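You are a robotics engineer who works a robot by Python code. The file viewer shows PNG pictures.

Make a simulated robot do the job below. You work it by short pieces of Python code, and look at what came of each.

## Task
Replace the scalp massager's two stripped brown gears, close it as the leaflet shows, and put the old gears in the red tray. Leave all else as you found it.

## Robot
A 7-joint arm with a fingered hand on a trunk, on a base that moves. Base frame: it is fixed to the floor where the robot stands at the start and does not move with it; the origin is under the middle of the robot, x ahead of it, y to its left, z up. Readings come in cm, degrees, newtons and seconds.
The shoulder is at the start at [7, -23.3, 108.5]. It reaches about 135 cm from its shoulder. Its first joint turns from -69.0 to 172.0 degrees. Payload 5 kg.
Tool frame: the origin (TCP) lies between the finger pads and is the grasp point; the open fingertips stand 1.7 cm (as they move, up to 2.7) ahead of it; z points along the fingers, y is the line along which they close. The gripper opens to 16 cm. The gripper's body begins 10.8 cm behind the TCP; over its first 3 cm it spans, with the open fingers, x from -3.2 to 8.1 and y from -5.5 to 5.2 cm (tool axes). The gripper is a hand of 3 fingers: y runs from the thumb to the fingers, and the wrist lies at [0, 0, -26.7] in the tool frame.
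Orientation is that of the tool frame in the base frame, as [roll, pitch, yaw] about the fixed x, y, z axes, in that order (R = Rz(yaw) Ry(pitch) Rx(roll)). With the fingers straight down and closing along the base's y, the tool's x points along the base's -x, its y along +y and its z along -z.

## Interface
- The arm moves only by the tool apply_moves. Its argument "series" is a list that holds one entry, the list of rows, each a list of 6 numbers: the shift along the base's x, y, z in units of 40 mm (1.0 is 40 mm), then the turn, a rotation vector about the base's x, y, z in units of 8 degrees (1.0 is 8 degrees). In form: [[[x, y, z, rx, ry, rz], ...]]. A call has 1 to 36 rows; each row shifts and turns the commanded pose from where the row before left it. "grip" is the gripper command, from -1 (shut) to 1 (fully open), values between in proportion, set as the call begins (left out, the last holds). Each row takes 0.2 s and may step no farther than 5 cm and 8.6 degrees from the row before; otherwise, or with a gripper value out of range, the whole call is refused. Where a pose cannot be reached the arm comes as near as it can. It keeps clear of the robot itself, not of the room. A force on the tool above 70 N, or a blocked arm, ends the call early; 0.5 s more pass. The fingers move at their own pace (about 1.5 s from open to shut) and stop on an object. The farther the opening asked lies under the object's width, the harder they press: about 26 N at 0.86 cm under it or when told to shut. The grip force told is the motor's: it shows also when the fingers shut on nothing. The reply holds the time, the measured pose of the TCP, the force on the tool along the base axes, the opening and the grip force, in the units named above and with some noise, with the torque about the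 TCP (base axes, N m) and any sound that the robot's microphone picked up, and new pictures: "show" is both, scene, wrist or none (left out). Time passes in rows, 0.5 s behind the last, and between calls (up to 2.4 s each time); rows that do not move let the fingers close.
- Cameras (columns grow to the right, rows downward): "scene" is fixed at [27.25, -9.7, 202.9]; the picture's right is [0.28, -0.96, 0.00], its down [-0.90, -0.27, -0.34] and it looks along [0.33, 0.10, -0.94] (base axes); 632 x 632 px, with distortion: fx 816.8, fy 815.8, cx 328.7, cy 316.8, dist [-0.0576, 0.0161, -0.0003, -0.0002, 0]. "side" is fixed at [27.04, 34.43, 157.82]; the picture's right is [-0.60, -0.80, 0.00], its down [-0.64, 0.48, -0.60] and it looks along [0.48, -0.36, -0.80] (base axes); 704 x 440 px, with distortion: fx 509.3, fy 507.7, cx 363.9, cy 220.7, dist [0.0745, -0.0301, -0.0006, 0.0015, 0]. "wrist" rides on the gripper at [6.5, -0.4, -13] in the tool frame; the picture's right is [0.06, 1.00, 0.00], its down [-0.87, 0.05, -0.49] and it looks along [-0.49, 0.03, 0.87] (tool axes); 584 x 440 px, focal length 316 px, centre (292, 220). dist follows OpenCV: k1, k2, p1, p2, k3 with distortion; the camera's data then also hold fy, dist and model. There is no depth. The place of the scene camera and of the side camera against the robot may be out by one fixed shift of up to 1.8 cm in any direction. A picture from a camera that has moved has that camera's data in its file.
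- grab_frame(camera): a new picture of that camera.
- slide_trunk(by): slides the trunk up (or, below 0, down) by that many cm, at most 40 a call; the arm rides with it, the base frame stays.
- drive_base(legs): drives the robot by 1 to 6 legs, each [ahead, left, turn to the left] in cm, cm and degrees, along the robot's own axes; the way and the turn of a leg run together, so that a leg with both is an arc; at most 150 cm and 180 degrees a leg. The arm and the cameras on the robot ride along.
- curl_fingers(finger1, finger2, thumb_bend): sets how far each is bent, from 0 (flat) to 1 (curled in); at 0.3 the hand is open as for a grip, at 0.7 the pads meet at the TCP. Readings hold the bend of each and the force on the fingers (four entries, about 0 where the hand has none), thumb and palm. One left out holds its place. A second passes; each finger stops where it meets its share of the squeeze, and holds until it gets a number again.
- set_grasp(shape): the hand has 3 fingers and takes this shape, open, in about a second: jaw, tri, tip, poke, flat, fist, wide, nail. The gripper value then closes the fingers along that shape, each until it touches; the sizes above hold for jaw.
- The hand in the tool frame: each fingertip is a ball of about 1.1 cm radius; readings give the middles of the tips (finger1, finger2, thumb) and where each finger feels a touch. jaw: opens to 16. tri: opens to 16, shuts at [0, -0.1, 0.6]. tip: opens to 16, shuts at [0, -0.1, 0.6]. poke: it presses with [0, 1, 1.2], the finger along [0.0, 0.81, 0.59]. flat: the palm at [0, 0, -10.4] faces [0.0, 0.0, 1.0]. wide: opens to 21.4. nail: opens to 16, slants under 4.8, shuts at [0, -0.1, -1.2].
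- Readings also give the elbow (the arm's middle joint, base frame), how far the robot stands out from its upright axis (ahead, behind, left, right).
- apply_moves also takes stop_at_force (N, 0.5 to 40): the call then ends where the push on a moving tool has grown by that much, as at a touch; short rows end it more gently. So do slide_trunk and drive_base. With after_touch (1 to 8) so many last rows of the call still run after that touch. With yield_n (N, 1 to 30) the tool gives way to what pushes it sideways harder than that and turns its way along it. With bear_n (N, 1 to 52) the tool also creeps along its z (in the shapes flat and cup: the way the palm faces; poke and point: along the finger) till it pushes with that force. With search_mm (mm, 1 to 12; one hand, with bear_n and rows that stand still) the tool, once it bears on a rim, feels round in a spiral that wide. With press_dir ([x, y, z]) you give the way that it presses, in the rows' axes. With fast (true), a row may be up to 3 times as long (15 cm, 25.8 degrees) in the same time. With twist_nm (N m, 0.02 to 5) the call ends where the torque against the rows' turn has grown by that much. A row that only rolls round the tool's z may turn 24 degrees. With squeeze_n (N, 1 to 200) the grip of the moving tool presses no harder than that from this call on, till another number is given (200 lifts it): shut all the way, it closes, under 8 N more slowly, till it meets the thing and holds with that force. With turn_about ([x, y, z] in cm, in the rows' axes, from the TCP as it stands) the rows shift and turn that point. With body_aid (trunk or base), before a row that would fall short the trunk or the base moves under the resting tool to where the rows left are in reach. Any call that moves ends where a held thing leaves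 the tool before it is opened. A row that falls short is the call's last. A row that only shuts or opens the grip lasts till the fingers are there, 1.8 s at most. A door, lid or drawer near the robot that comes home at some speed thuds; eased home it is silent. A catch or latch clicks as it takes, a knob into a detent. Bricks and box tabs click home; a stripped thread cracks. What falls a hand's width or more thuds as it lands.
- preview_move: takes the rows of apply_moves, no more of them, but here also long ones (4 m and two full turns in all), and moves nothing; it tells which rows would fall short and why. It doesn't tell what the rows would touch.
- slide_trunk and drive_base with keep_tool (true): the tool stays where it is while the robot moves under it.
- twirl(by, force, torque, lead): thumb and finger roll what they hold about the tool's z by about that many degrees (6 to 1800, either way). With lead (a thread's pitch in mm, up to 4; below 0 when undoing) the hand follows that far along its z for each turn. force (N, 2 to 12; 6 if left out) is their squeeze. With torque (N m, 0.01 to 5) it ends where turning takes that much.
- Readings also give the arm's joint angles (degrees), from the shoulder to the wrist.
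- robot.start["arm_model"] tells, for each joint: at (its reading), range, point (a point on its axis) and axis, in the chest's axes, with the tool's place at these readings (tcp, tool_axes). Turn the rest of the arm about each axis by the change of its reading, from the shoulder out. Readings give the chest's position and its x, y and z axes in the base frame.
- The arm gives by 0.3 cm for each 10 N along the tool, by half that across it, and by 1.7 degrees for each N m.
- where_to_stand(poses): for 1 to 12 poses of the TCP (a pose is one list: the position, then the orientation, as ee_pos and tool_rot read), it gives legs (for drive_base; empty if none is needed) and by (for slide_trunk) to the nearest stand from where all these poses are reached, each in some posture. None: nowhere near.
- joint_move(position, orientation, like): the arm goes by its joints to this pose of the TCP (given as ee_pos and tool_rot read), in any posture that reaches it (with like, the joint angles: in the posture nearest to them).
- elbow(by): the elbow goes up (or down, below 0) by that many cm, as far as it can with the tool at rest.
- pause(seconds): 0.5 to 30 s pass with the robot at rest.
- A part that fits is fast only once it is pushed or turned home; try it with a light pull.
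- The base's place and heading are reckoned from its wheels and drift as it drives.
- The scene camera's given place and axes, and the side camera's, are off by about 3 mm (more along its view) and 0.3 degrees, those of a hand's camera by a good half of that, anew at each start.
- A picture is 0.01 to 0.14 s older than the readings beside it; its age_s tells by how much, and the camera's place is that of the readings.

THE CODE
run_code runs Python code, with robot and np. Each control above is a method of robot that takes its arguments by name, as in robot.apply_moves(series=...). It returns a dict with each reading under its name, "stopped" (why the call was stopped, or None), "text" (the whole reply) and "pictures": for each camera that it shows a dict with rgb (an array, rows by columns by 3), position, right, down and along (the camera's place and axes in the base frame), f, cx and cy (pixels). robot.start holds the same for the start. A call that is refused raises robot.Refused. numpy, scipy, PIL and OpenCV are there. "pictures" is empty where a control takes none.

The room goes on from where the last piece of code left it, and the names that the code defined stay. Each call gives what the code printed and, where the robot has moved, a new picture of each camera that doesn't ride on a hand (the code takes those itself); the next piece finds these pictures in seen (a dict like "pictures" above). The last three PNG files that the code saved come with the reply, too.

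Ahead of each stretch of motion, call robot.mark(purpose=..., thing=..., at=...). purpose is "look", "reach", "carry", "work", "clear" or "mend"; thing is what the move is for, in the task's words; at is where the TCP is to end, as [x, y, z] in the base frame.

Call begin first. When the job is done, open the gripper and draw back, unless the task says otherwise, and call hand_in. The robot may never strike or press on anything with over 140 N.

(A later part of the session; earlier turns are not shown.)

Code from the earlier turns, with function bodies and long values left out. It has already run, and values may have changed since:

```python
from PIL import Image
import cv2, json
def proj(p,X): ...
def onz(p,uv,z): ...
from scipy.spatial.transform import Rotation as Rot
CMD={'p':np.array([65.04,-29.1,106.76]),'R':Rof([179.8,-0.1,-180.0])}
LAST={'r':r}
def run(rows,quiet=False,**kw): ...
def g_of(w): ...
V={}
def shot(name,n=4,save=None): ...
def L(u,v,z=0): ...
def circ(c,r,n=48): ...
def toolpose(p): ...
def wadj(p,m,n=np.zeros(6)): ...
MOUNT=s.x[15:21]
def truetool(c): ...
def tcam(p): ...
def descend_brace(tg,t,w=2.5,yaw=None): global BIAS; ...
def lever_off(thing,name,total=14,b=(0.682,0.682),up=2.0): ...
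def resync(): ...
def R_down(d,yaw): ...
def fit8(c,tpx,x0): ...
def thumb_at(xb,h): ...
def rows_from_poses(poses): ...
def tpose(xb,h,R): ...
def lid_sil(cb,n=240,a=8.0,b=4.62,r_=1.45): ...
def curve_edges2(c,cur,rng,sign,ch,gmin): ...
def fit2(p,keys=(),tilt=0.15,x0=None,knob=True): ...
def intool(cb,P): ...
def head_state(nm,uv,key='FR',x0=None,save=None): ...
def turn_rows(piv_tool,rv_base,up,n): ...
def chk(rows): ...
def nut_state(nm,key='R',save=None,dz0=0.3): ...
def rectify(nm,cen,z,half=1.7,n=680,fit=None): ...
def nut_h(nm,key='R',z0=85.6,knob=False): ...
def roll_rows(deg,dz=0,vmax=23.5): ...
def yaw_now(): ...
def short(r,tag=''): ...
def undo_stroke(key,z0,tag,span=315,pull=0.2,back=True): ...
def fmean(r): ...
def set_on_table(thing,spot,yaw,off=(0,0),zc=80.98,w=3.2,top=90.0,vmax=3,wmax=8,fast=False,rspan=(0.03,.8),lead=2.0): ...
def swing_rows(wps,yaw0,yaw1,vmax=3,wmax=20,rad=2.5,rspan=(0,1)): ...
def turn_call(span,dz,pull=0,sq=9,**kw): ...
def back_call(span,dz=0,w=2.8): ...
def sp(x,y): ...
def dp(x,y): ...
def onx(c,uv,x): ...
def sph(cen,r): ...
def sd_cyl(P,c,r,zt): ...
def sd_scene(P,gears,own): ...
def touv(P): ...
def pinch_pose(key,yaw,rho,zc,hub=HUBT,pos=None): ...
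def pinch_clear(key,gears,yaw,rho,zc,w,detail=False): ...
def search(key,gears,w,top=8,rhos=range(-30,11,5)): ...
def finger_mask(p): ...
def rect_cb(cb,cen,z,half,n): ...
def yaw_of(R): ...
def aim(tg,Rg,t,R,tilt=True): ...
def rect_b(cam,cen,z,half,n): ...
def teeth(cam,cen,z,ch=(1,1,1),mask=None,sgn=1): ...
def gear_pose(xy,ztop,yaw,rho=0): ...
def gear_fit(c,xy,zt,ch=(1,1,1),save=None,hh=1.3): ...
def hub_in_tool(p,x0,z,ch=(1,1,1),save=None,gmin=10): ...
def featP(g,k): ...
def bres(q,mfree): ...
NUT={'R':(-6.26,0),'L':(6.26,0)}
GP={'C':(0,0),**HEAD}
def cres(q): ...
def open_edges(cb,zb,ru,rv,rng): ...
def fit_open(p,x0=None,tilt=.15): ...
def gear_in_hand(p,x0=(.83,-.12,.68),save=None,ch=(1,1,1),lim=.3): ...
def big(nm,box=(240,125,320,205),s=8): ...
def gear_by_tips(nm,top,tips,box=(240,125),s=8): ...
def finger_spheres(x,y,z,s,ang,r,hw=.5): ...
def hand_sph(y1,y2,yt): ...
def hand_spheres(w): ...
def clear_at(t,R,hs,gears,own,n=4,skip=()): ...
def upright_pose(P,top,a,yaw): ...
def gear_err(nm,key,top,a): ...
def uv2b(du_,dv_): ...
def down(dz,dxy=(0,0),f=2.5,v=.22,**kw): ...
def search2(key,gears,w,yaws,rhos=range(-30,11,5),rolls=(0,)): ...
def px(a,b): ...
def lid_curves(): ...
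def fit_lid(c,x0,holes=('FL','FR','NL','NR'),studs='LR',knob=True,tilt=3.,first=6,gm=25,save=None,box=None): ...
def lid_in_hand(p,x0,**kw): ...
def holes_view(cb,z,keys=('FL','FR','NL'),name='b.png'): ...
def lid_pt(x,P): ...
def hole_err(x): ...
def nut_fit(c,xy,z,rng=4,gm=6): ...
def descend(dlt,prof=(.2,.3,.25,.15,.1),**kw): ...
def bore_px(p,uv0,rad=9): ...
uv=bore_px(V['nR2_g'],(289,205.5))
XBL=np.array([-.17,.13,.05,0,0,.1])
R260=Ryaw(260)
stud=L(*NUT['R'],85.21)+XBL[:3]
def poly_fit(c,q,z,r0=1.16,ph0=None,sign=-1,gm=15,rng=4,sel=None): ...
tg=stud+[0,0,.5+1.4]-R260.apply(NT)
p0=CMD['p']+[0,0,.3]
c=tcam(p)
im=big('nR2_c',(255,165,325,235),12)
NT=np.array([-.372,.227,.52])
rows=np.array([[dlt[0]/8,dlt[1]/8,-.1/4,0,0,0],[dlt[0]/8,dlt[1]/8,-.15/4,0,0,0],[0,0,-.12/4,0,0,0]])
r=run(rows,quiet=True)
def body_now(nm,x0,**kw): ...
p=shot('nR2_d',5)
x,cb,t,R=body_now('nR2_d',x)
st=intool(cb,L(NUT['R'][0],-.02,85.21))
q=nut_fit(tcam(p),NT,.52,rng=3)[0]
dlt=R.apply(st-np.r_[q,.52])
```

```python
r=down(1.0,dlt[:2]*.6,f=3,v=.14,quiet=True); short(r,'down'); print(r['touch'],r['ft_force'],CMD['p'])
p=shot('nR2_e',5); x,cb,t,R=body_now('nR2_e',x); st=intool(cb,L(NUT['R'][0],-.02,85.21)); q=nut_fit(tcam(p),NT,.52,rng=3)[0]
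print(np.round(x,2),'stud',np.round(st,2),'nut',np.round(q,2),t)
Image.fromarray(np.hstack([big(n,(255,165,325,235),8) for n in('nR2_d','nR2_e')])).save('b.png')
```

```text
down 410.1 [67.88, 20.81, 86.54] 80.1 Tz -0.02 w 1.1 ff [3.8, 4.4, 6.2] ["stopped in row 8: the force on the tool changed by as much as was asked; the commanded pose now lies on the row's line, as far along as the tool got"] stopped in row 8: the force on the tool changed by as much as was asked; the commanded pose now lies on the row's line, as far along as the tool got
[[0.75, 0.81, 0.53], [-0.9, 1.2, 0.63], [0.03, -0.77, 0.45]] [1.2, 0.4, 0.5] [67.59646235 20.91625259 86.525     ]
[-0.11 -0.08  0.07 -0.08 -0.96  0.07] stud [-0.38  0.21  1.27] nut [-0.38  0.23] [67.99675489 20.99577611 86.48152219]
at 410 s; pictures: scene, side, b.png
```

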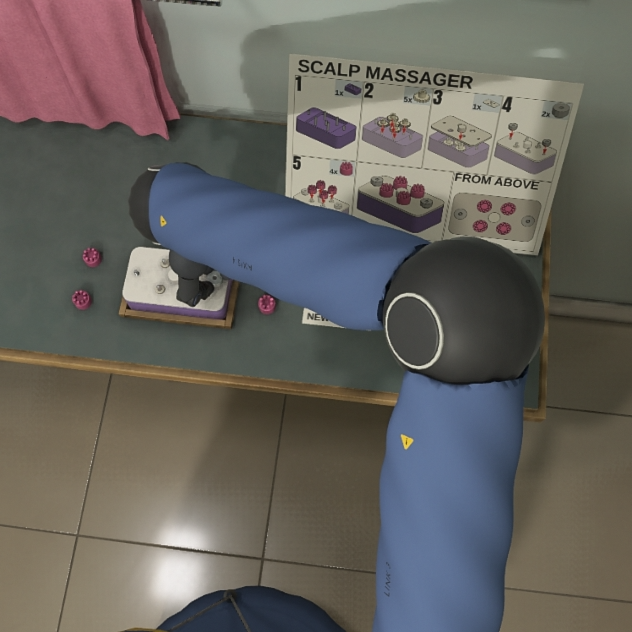

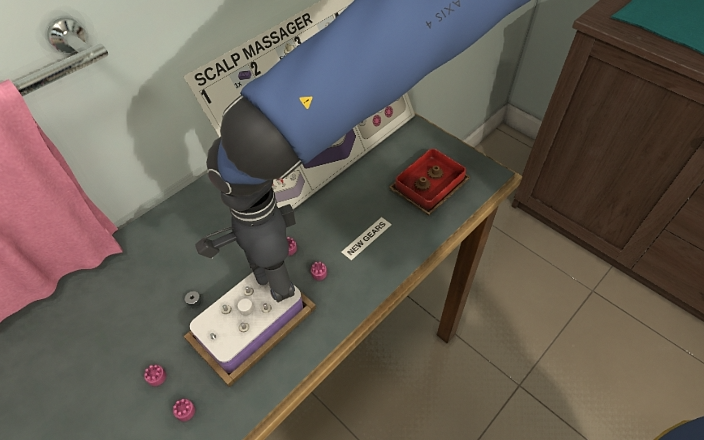

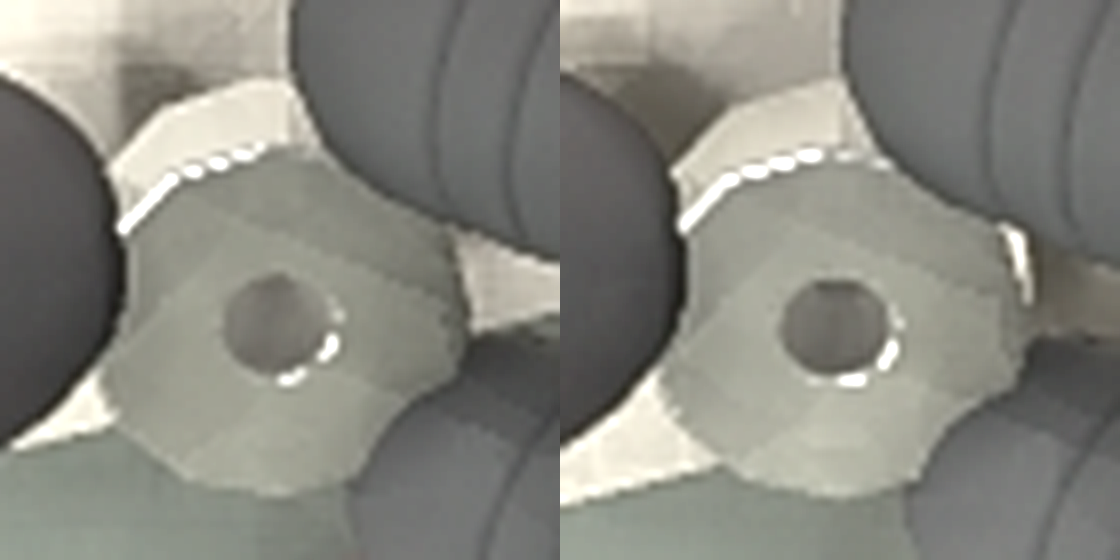

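```python
print([k for k in V if k.startswith(('nR','nL'))])
dat=[]
for nm in [k for k in V if k.startswith(('nR_s','nL_s','nR_c','nR_h','nL_h','nR2_c','nR2_d','nR2_e','nR_up'))]:
    try:
        x_,cb_,q_=fit_lid(wadj(V[nm],MOUNT),[-.15,0,.05,0,0,.1],studs='',tilt=.3,knob=False,first=6,holes=('FL','FR','NL','NR'))
        k='R' if nm[1]=='R' else 'L'; st=intool(cb_,L(*NUT[k],85.6)); t_,R_=toolpose(V[nm]); 
        P=t_+R_.apply(st); dat.append((k,R_,st,t_)); print(nm,round(yaw_of(R_)),np.round(x_,2),round(q_,2),'stud in tool',np.round(st,2),'base',np.round(P-L(*NUT[k],85.6),2),np.round(V[nm]['r']['ee_pos'],2))
    except Exception as e: print(nm,'x',e)
```

```text
['nR_h', 'nR_p', 'nR_r', 'nR_c', 'nR_g', 'nR_t', 'nR_t2', 'nR_o', 'nR_w1', 'nR_s1', 'nR_s2g', 'nR_s2', 'nR_s3', 'nR_s3e', 'nR_s4', 'nR_s5', 'nR_se', 'nR_up', 'nR_parked', 'nL_h', 'nL_s1', 'nL_s2', 'nL_s3', 'nL_s4', 'nL_s5', 'nL_se', 'nL_parked', 'nR2_h', 'nR2_p', 'nR2_g', 'nR2_c', 'nR2_d', 'nR2_e']
nR_h 50 [ 0.02 -0.1   0.06 -0.36 -0.1  -0.06] 0.94 stud in tool [ 0.73 -0.4   2.93] base [ 0.02 -0.11  0.1 ] [68.32 21.27 88.67]
nR_c 50 [-0.08 -0.04  0.04 -0.23 -0.06 -0.3 ] 0.95 stud in tool [0.07 0.29 0.68] base [-0.11 -0.05  0.07] [68.32 20.4  86.36]
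nR_s1 304 [-0.18 -0.1   0.03 -0.01  0.11  0.12] 0.97 stud in tool [-0.08  0.12  0.65] base [-0.17 -0.1   0.03] [67.86 20.44 86.35]
nR_s2g 260 [-0.19 -0.09  0.02  0.05 -0.36  0.45] 0.96 stud in tool [ 0.07 -0.02  0.64] base [-0.14 -0.08  0.02] [68.01 20.36 86.23]
nR_s2 260 [-0.16 -0.15  0.03  0.03 -0.25  0.52] 0.99 stud in tool [-0.02  0.04  0.63] base [-0.1  -0.14  0.03] [68.11 20.42 86.32]
nR_s3 305 [-0.08 -0.14  0.   -0.12  0.1   0.48] 0.96 stud in tool [-0.03  0.08  0.61] base [-0.03 -0.13  0.02] [68.06 20.41 86.19]
nR_s3e 260 [-0.1  -0.05  0.2  -0.27 -0.2   0.11] 0.94 stud in tool [ 0.05 -0.04  0.7 ] base [-0.09 -0.05  0.23] [68.1  20.46 86.56]
nR_s4 304 [-0.11 -0.2  -0.09 -0.12  0.05  0.18] 0.97 stud in tool [0.01 0.02 0.86] base [-0.09 -0.2  -0.08] [68.04 20.28 86.35]
nR_s5 304 [ 0.01 -0.22 -0.   -0.13  0.03  0.16] 0.97 stud in tool [ 0.05 -0.02  0.71] base [ 0.03 -0.22  0.01] [68.18 20.27 86.34]
nR_se 260 [-0.14 -0.07  0.02  0.1  -0.5   0.12] 0.98 stud in tool [ 0.01 -0.08  0.93] base [-0.12 -0.07  0.02] [68.12 20.42 86.53]
nR_up 260 [-0.14 -0.02  0.13  0.16 -0.44  0.05] 0.97 stud in tool [ 0.08 -0.15  3.12] base [-0.12 -0.02  0.12] [68.25 20.45 88.85]
nL_h 305 [-0.12  0.02 -0.02  0.05  0.03  0.24] 0.92 stud in tool [-0.11  0.05  2.58] base [-0.15  0.02 -0.02] [65.76 32.91 88.15]
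nL_s1 305 [-0.08 -0.01  0.02  0.08  0.08  0.24] 0.86 stud in tool [-0.08 -0.02  0.62] base [-0.11 -0.02  0.03] [65.83 32.97 86.21]
nL_s2 304 [-0.18  0.02 -0.03  0.07  0.1   0.14] 0.89 stud in tool [-0.04 -0.01  0.63] base [-0.2   0.02 -0.02] [65.84 32.95 86.21]
nL_s3 304 [-0.19 -0.01 -0.02  0.07  0.17  0.09] 0.87 stud in tool [-0.1  -0.08  0.6 ] base [-0.2  -0.01 -0.01] [65.87 32.99 86.17]
nL_s4 304 [-0.11  0.06  0.08  0.16  0.12  0.11] 0.9 stud in tool [-0.08  0.06  0.61] base [-0.12  0.07  0.1 ] [65.86 32.98 86.33]
nL_s5 304 [-0.13 -0.02 -0.01  0.05  0.14  0.07] 0.88 stud in tool [-0.02  0.05  0.77] base [-0.14 -0.02 -0.01] [65.84 32.87 86.36]
nL_se 259 [-0.13 -0.04  0.01  0.35  0.08 -0.21] 0.88 stud in tool [0.03 0.02 0.92] base [-0.11 -0.03  0.05] [65.93 32.79 86.58]
nR2_c 260 [-0.26 -0.14  0.08 -0.1  -0.52  0.09] 0.97 stud in tool [-0.61  0.12  2.09] base [-0.24 -0.14  0.1 ] [67.93 20.98 87.77]
nR2_d 260 [-0.14 -0.09  0.04 -0.   -0.43 -0.04] 0.98 stud in tool [-0.36  0.24  1.68] base [-0.14 -0.09  0.04] [67.79 20.8  87.3 ]
nR2_e 260 [-0.09 -0.08  0.06 -0.09 -0.63  0.05] 0.98 stud in tool [-0.37  0.24  0.89] base [-0.07 -0.08  0.08] [67.88 20.81 86.54]
at 410 s; pictures: none, as the robot has not moved
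```

```python
def ecc_rows(span,dz,off):
    "roll about a vertical axis through the tool point off"
    rows=roll_rows(span,dz); o=CMD['R'].apply(np.r_[off[:2],0]); a=np.r_[0,np.cumsum(rows[:,5]*8)]
    P=-Rot.from_euler('z',a[:,None],degrees=True).apply(o); rows[:,:2]=np.diff(P,axis=0)[:,:2]/4; return rows
robot.mark(purpose='work',thing='right thumb nut: screw it on',at=[68.1,20.4,86.15])
rows=ecc_rows(-315,-.09,[-.375,.22]); rows[0,2]-=.06/4; chk(rows)
r=run(np.r_[rows,np.zeros((3,6))],fast=True,twist_nm=.18,quiet=True); short(r,'turn'); print(r['touch'])
p=shot('nR2_s1',4,'w.png'); x,cb,t,R=body_now('nR2_s1',[-.1,-.1,.05,0,0,.1]); st=intool(cb,L(NUT['R'][0],-.02,85.9)); q=nut_fit(tcam(p),NT,.52,rng=3)[0]
print(np.round(x,2),'stud',np.round(st,2),'nut',np.round(q,2),t)
```

```text
turn 414.3 [67.65, 20.6, 86.4] 125.1 Tz 0.0 w 1.08 ff [3.3, 5.2, 6.3] ['mean force: [-0.64, -1.64, 0.9]'] 
[[0.83, 0.76, 0.65], [-0.87, 1.18, 0.55], [-0.02, -0.9, 0.55]]
[-0.09 -0.19  0.01 -0.08  0.15 -0.37] stud [-0.41  0.22  0.48] nut [-0.43  0.21] [67.70043752 20.79634747 86.38138243]
at 414 s; pictures: scene, side, w.png
```

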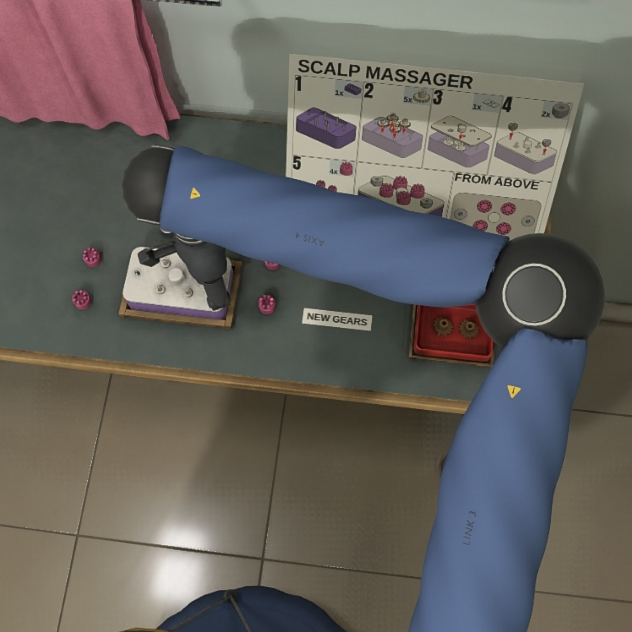

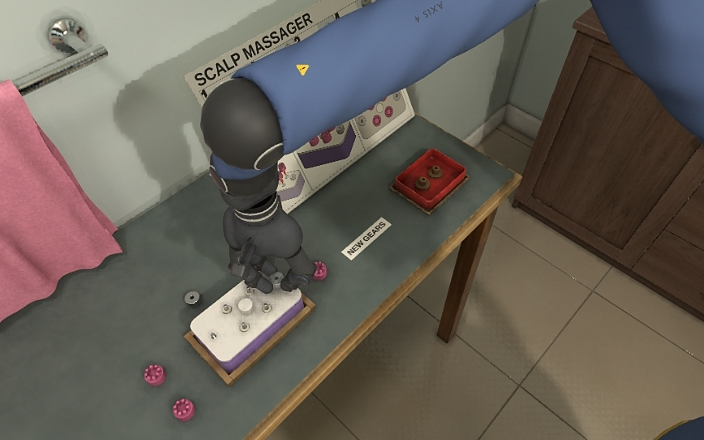

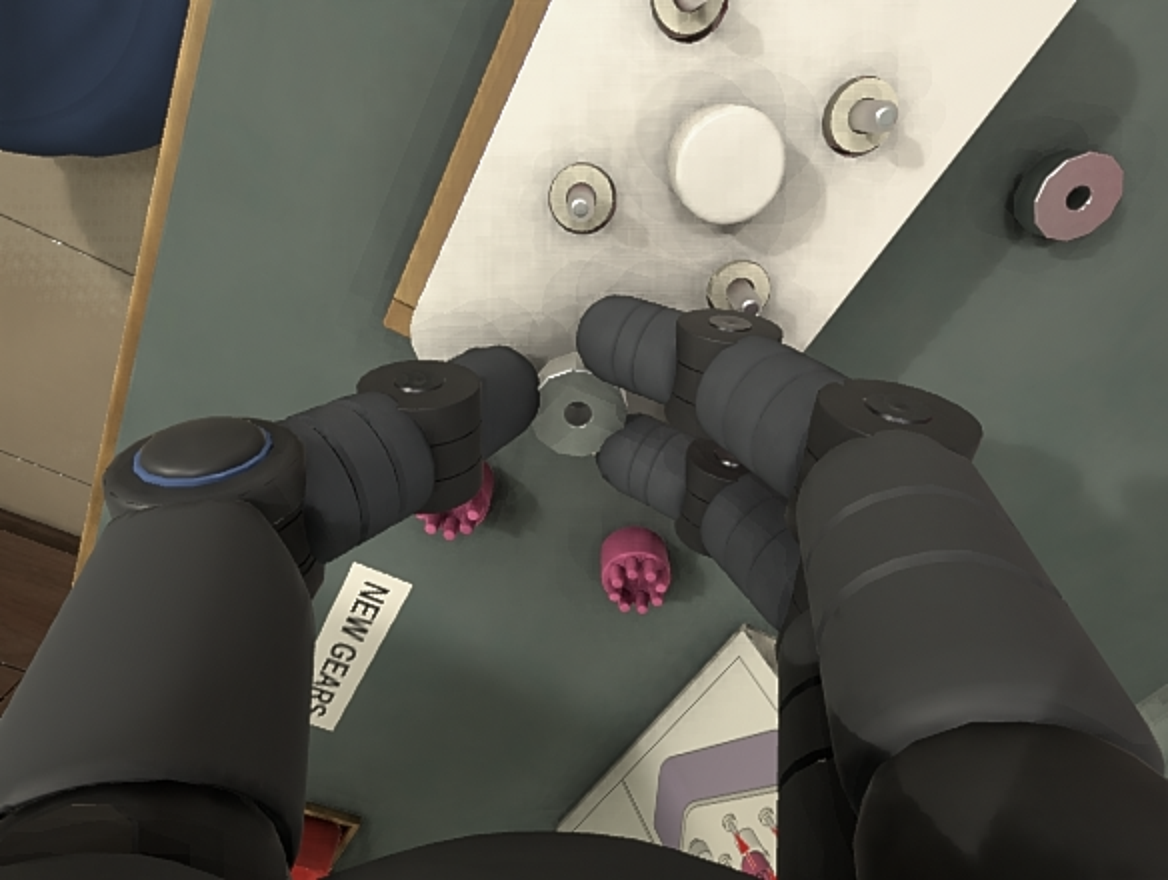

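```python
r=run(np.r_[[[0,0,.1/4,0,0,0],[0,0,.1/4,0,0,0]],np.zeros((3,6))],quiet=True); short(r,'pull'); print(r['touch'])
```

```text
pull 415.8 [67.63, 20.65, 86.45] 125.2 Tz 0.01 w 1.17 ff [3.5, 4.9, 6.2] ['mean force: [0.45, -0.78, -1.58]'] 
[[0.8, 0.77, 0.6], [-0.92, 1.18, 0.64], [0.04, -0.81, 0.53]]
at 416 s; pictures: scene, side
```

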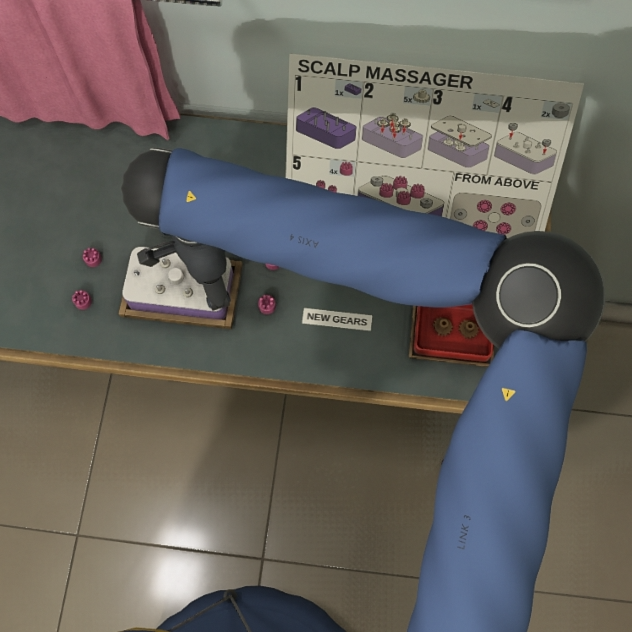

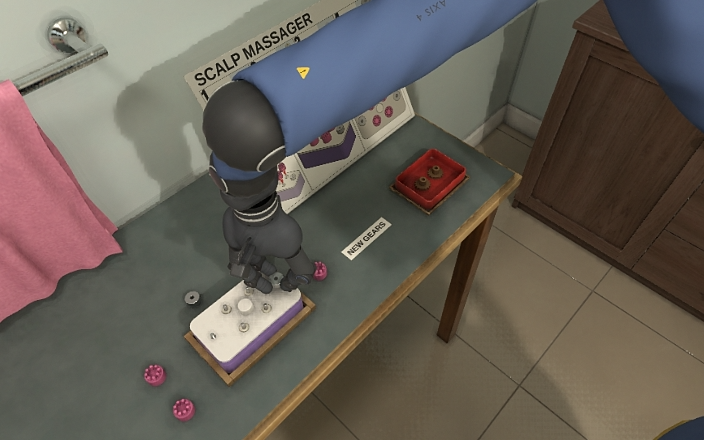

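```python
def nut_state(nm,key,x0=(-.1,-.1,.05,0,0,.1),z0=85.8):
    x,cb,t,R=body_now(nm,x0); q=L(NUT[key][0],-.02)[:2]; z=z0
    q,rb,n=nut_fit(cb,q,z,rng=4)
    d=(cb['position'][:2]-q)/(cb['position'][2]-z); e=L(*NUT[key])[:2]-q; dz=e@d/(d@d); lat=(e[0]*d[1]-e[1]*d[0])/np.linalg.norm(d)
    k=intool(cb,np.r_[q+d*dz,z+dz])
    print(nm,'body',np.round(x[[0,1,2,5]],2),'top z %.2f lat %.2f r %.3f'%(z+dz,lat,rb),'in tool',np.round(k,2)); return k,cb,t,R
for nm in('nR_c','nR_s1','nR_s3','nR_s4','nR_s5'): nut_state(nm,'R',z0=85.7)
for nm in('nL_h','nL_s1','nL_s2','nL_s3','nL_s4','nL_s5'): nut_state(nm,'L',z0=85.7)
sh=CMD['R'].apply([-.41,.2,0]); sh[2]=-.2
rows=np.r_[np.zeros((1,6)),roll_rows(315)]; rows[1,:3]+=sh/8; rows[2,:3]+=sh/8
r=run(rows,grip=g_of(2.9),fast=True,quiet=True); short(r,'back')
p=shot('nR2_b1',4,'w.png'); k,cb,t,R=nut_state('nR2_b1','R')
```

```text
nR_c body [-0.08 -0.03  0.04 -0.3 ] top z 85.60 lat -0.00 r 0.324 in tool [0.07 0.29 0.68]
nR_s1 body [-0.18 -0.1   0.03  0.12] top z 85.80 lat 0.06 r 0.327 in tool [-0.08  0.06  0.46]
nR_s3 body [-0.08 -0.14  0.    0.48] top z 85.88 lat 0.05 r 0.328 in tool [-0.03  0.04  0.33]
nR_s4 body [-0.11 -0.2  -0.09  0.18] top z 85.96 lat 0.06 r 0.333 in tool [ 0.01 -0.04  0.5 ]
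nR_s5 body [ 0.01 -0.22 -0.    0.16] top z 86.05 lat 0.06 r 0.335 in tool [ 0.05 -0.08  0.26]
nL_h body [-0.12  0.02 -0.02  0.24] top z 85.63 lat 0.03 r 0.325 in tool [-0.11  0.02  2.55]
nL_s1 body [-0.08 -0.01  0.02  0.24] top z 85.62 lat 0.03 r 0.327 in tool [-0.08 -0.05  0.6 ]
nL_s2 body [-0.18  0.02 -0.03  0.14] top z 85.70 lat 0.03 r 0.326 in tool [-0.04 -0.04  0.53]
nL_s3 body [-0.19 -0.01 -0.02  0.09] top z 85.79 lat 0.03 r 0.329 in tool [-0.1  -0.11  0.41]
nL_s4 body [-0.11  0.06  0.08  0.11] top z 85.89 lat 0.02 r 0.328 in tool [-0.08  0.03  0.33]
nL_s5 body [-0.13 -0.02 -0.01  0.07] top z 85.98 lat 0.04 r 0.332 in tool [-0.02  0.01  0.39]
back 420.5 [68.07, 20.44, 86.32] 80.3 Tz 0.03 w 2.91 ff [0.0, 0.1, 0.0] [] 
nR2_b1 body [-0.18 -0.12  0.02 -0.22] top z 85.94 lat 0.03 r 0.333 in tool [ 0.   -0.11  0.32]
at 421 s; pictures: scene, side, w.png
```

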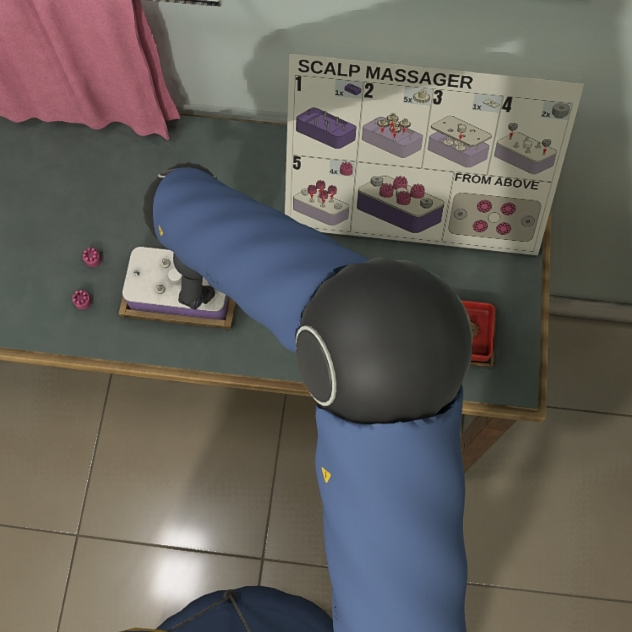

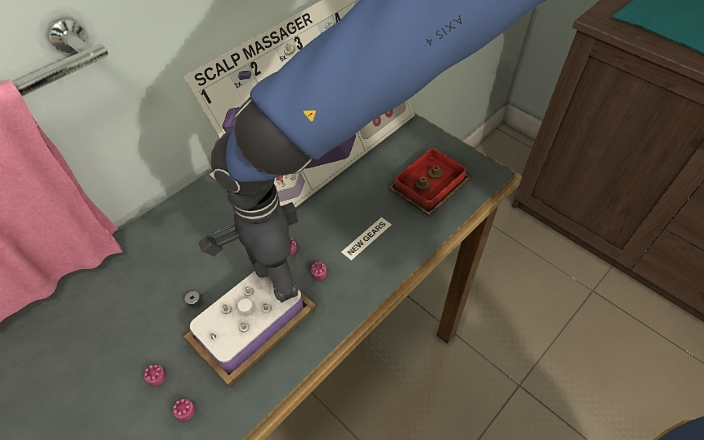

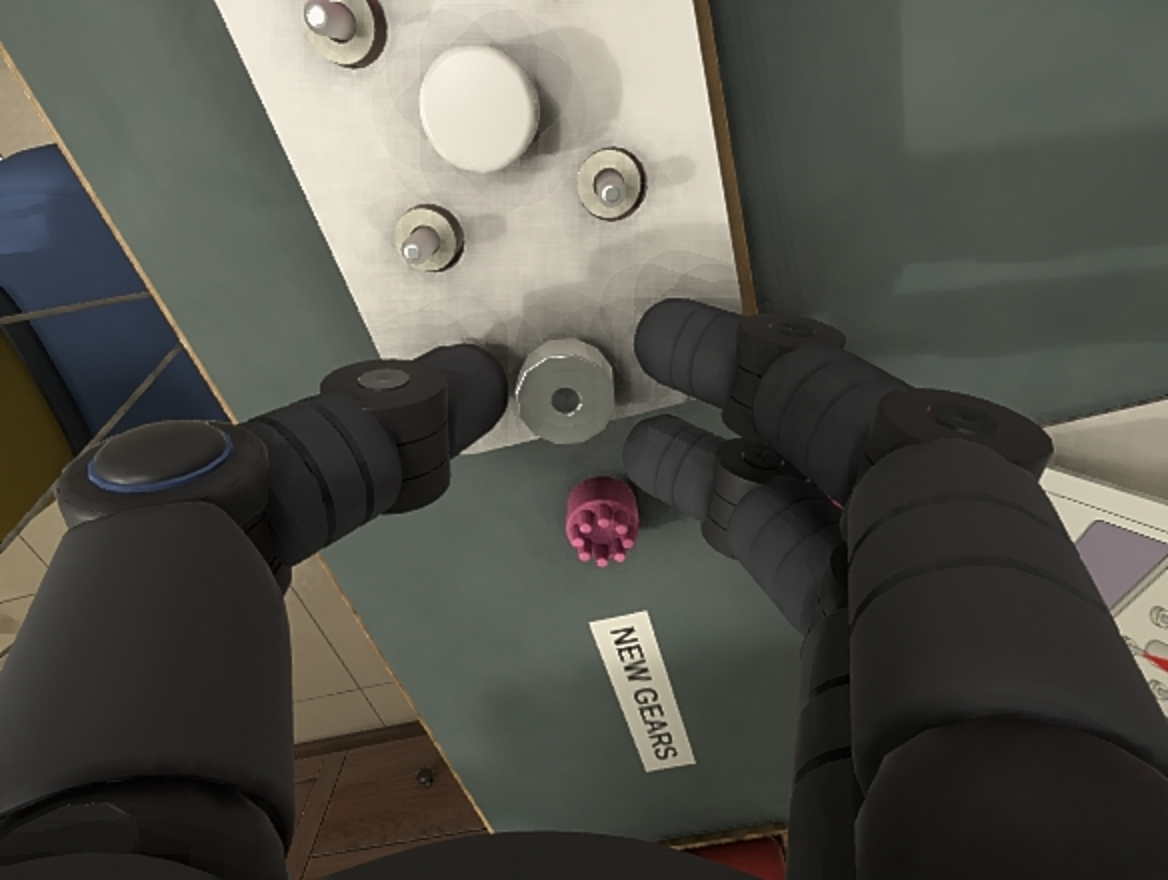

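```python
def screw_call(span,dz,sh=(0,0,0),tw=.15,sq=9,vmax=23.5):
    rows=np.r_[np.zeros((1,6)),roll_rows(span,dz,vmax)]
    if np.any(sh): rows=np.r_[[np.r_[np.array(sh)/4,0,0,0]],rows]
    r=run(rows,grip=-1,squeeze_n=sq,twist_nm=tw,quiet=True); short(r,'turn'); print('   F',r['ft_force']); return r
r=screw_call(-315,-.085,CMD['R'].apply([0,-.05,0])+[0,0,.03])
if not r['stopped']:
    r=back_call(315,.03,2.8); p=shot('nR2_b2',3); k,cb,t,R=nut_state('nR2_b2','R')
    r=screw_call(-315,-.085)
    if not r['stopped']:
        r=back_call(315,.06,2.8); p=shot('nR2_b3',3,'w.png'); k,cb,t,R=nut_state('nR2_b3','R')
```

```text
turn 425.1 [67.88, 20.46, 86.24] 124.9 Tz 0.04 w 1.25 ff [5.7, 4.7, 7.4] [] 
   F [0.2, 0.4, 0.9]
back 429.7 [68.1, 20.44, 86.16] 80.3 Tz -0.02 w 2.92 ff [0.1, 0.1, 0.0] [] 
nR2_b2 body [-0.14 -0.16 -0.   -0.47] top z 85.86 lat 0.03 r 0.330 in tool [-0.05 -0.07  0.27]
turn 434.4 [67.75, 20.44, 86.14] 124.9 Tz 0.01 w 1.18 ff [3.5, 2.3, 5.5] [] 
   F [-0.8, 0.0, 0.5]
back 438.9 [67.77, 20.44, 86.15] 80.6 Tz -0.02 w 2.86 ff [0.7, 0.1, 2.3] [] 
nR2_b3 body [-0.14  0.16  0.61  0.32] top z 85.95 lat 0.22 r 0.316 in tool [ 0.29 -0.01 -0.38]
at 439 s; pictures: scene, side, w.png
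```

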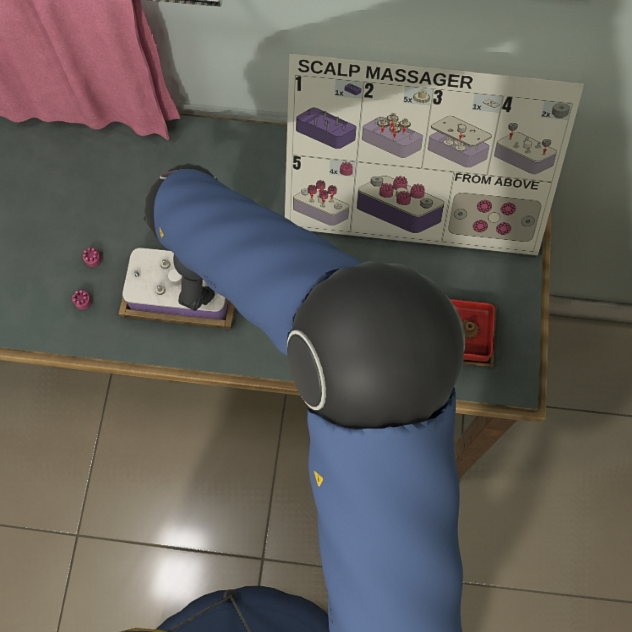

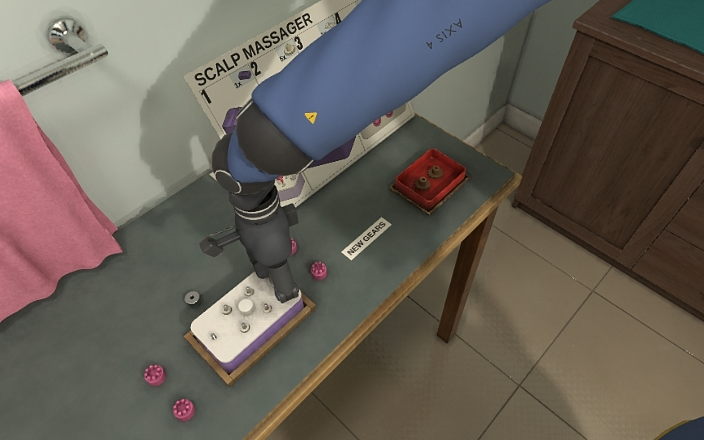

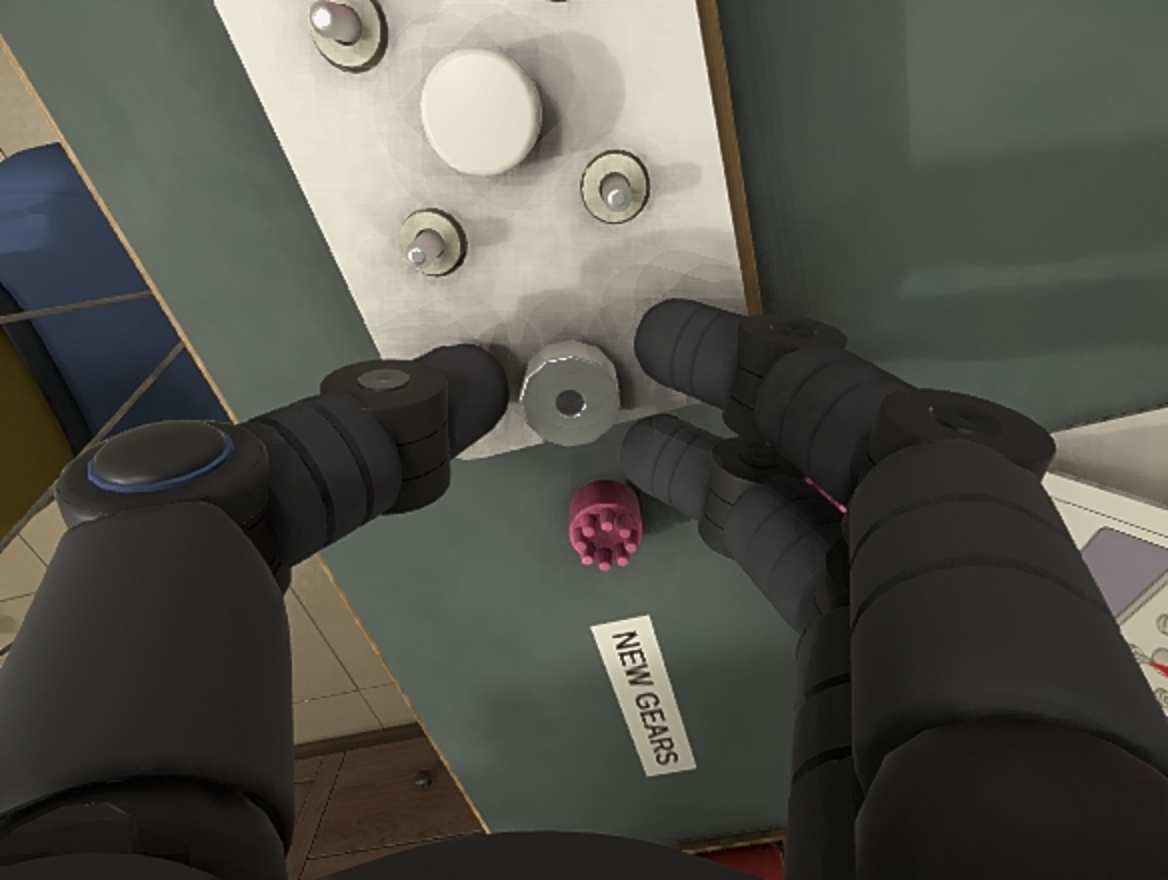

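```python
print(LAST['r'].get('touch'),LAST['r']['ft_force'],CMD['p'])
best=None
for dx in(-.5,-.3,-.1):
    for dy in(-.3,-.1,.1):
        x_,cb_,q_=fit_lid(wadj(V['nR2_b3'],MOUNT),[dx,dy,.03,0,0,-.3],studs='',tilt=.3,knob=False,first=4)
        if best is None or q_>best[2]: best=(x_,cb_,q_)
print(np.round(best[0],2),best[2])
k,cb,t,R=nut_state('nR2_b3','R',best[0])
fit_lid(wadj(V['nR2_b3'],MOUNT),best[0],studs='',tilt=.3,knob=False,first=2,save='b.png');
```

```text
[[0.91, 2.27, 1.8], None, [-0.41, -2.92, 1.9]] [1.4, 0.2, 4.0] [67.70245374 20.47728764 86.325     ]
[-0.39 -0.13  0.03  0.03 -0.12  0.43] 0.9673469387755103
nR2_b3 body [-0.39 -0.13  0.03  0.43] top z 85.81 lat 0.04 r 0.329 in tool [-0.04 -0.01  0.3 ]
at 439 s; pictures: b.png
```

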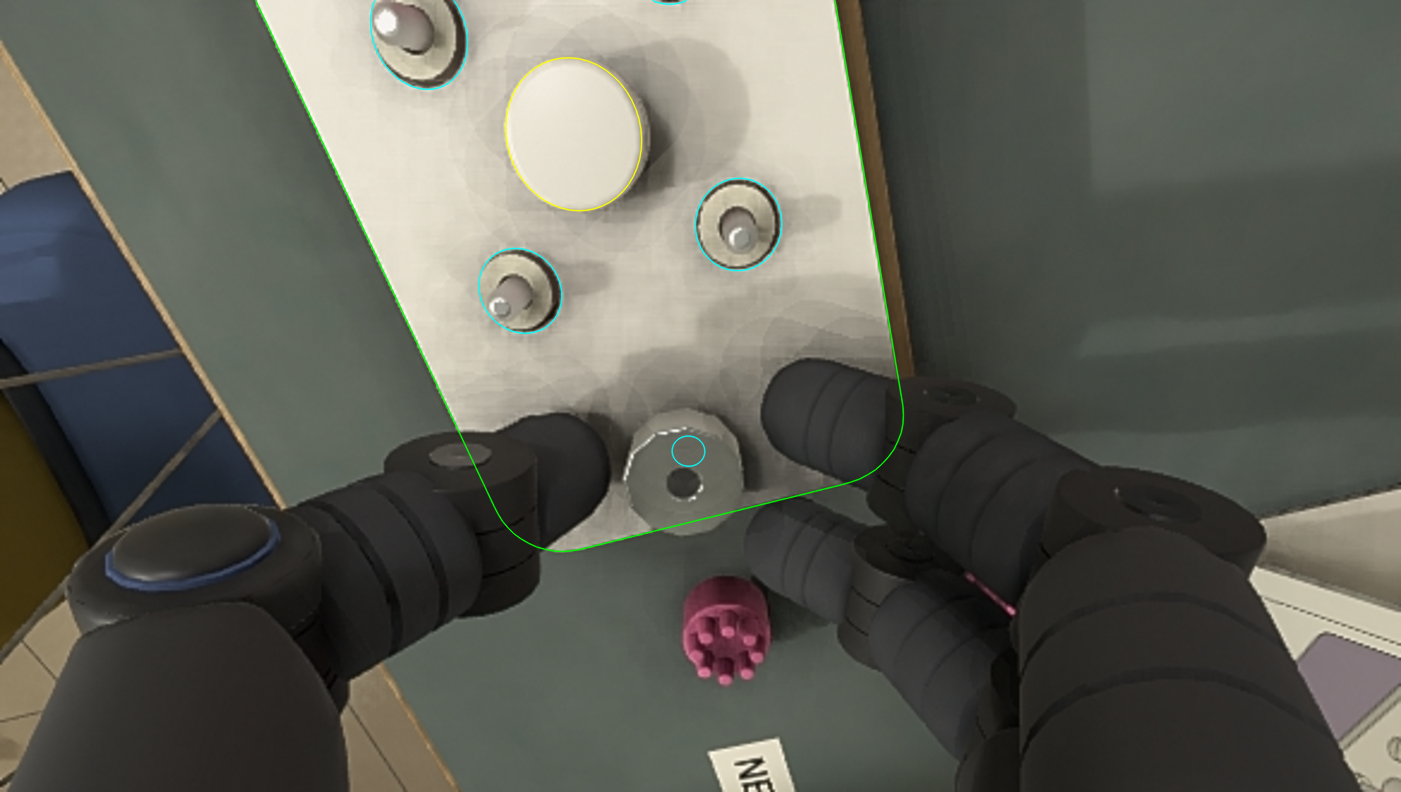

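```python
XBL=best[0].copy()
r=screw_call(-315,-.075,(0.05,0,.27),tw=.13); print(r.get('touch'))
if not r['stopped']:
    r=back_call(315,.1,2.8); print(r.get('touch'),r['ft_force']); p=shot('nR2_b4',3,'w.png'); k,cb,t,R=nut_state('nR2_b4','R',XBL); print(t)
```

```text
turn 442.9 [67.9, 20.48, 86.26] 124.8 Tz 0.01 w 1.24 ff [5.1, 5.2, 7.7] [] 
   F [-1.6, 0.7, 0.7]
[[0.89, 0.64, 0.56], [-1.08, 0.7, 0.57], [0.01, -1.03, 0.35]]
back 447.6 [67.9, 20.43, 86.38] 80.3 Tz 0.01 w 2.91 ff [0.0, 0.0, 0.1] [] 
None [0.2, 0.3, -0.4]
nR2_b4 body [-0.28 -0.11  0.03  0.32] top z 85.81 lat 0.03 r 0.327 in tool [-0.04 -0.    0.55]
[68.11813185 20.64262069 86.36354895]
at 448 s; pictures: scene, side, w.png
```

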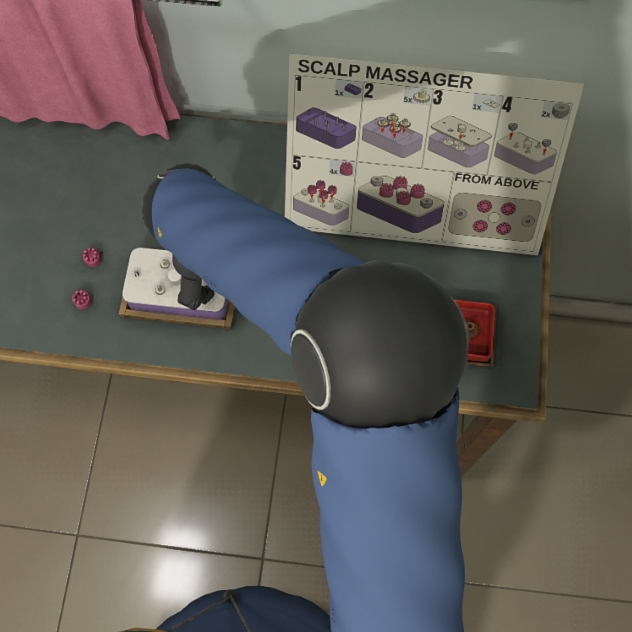

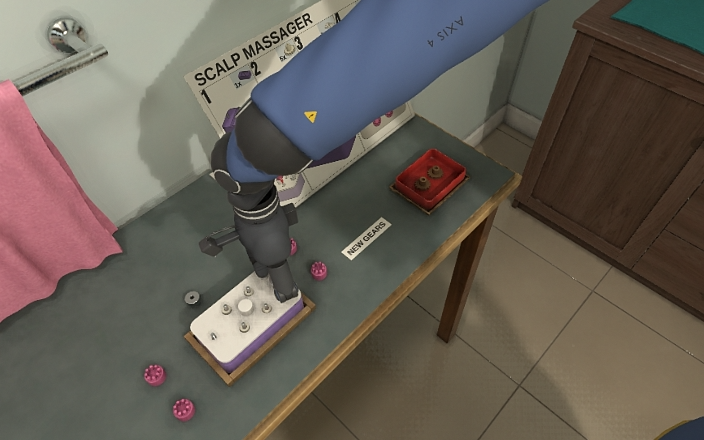

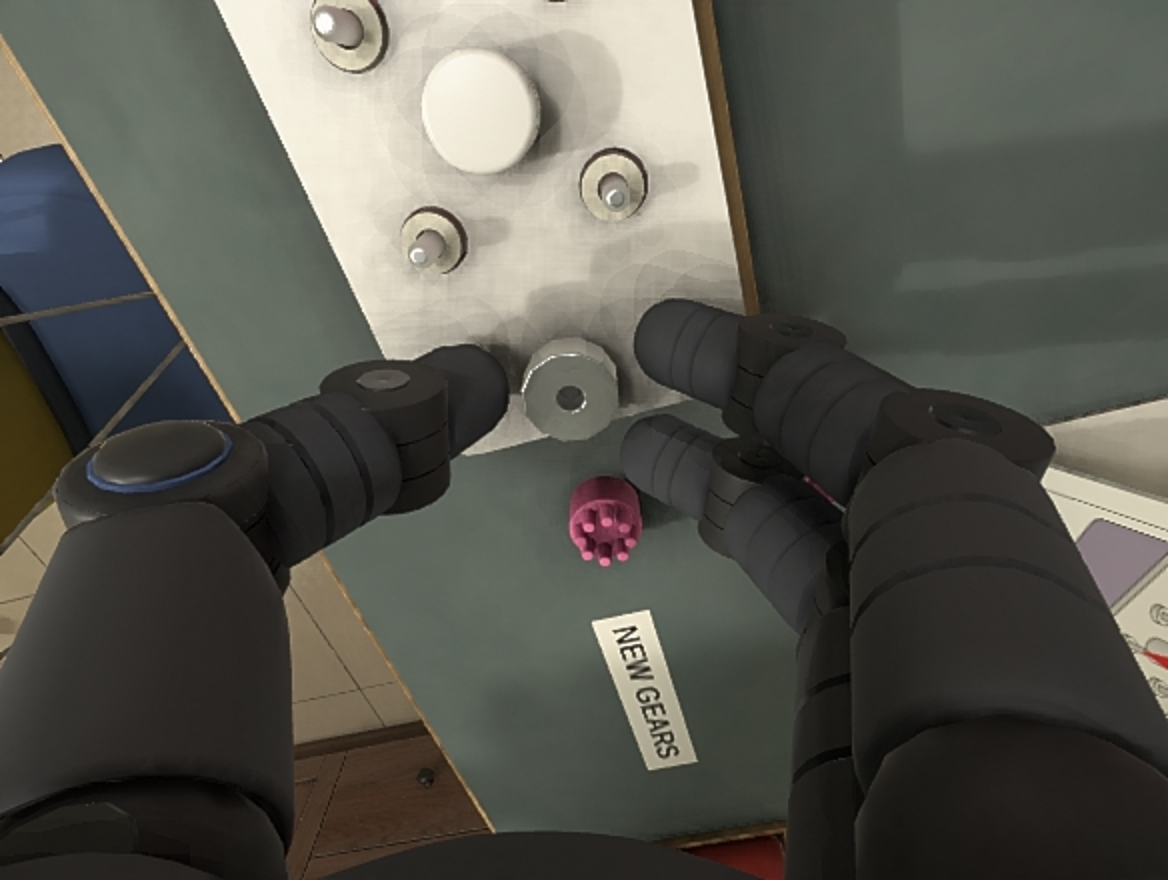

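```python
names=('nR2_b1','nR2_b2','nR2_b3','nR2_b4')
rowsI=[[],[],[]]
for nm,x0 in zip(names,([-.18,-.12,.02,0,0,-.2],[-.14,-.16,0,0,0,-.4],XBL,[-.28,-.11,.03,0,0,.3])):
    x_,cb_,t_,R_=body_now(nm,x0)
    for i,(cen,z,h) in enumerate(((NUT['R'],85.8,1.4),(GP['FR'],85.65,.7),(GP['NR'],85.65,.7))):
        im=rect_cb(cb_,cen,z,h,400).astype(float); im=(255*np.clip(im/np.percentile(im,99),0,1)**(1 if i else .8)).astype(np.uint8).copy(); cv2.drawMarker(im,(200,200),(255,0,0),cv2.MARKER_CROSS,20,1); rowsI[i].append(im)
Image.fromarray(np.vstack([np.hstack(a) for a in rowsI])).save('b.png')
```

```text
at 448 s; pictures: b.png
```

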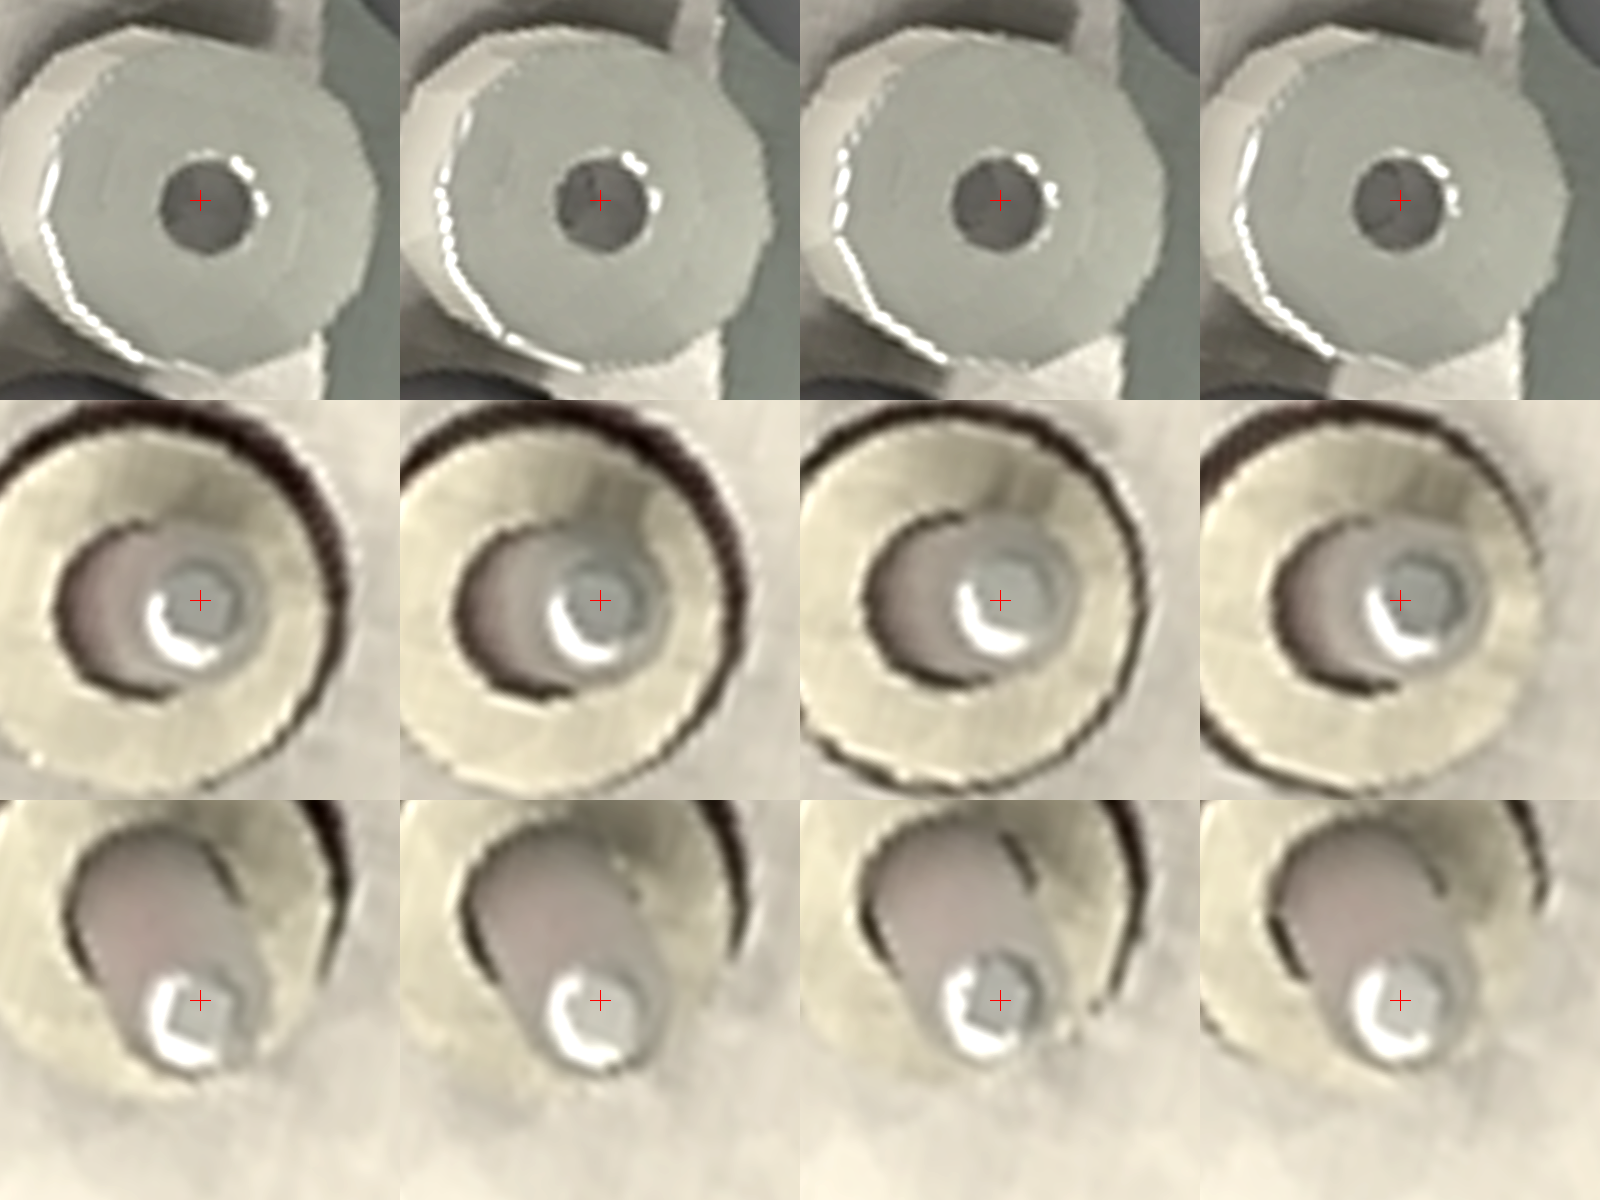

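```python
r=screw_call(-315,-.07,(0,0,-.05),tw=.12,vmax=16); print(r.get('touch'),r['ft_torque'])
p=shot('nR2_e5',3,'w.png')
```

```text
turn 453.6 [67.87, 20.51, 86.33] 125.8 Tz 0.16 w 1.11 ff [7.9, 7.3, 8.0] ['stopped in row 23: the torque grew by the amount asked; the commanded pose is now the measured one'] stopped in row 23: the torque grew by the amount asked; the commanded pose is now the measured one
   F [-0.7, 2.6, -0.7]
[[0.8, 0.69, 0.65], [-0.99, 0.95, 0.72], [-0.1, -1.2, 0.45]] [-0.02, 0.0, 0.16]
at 454 s; pictures: scene, side, w.png
```

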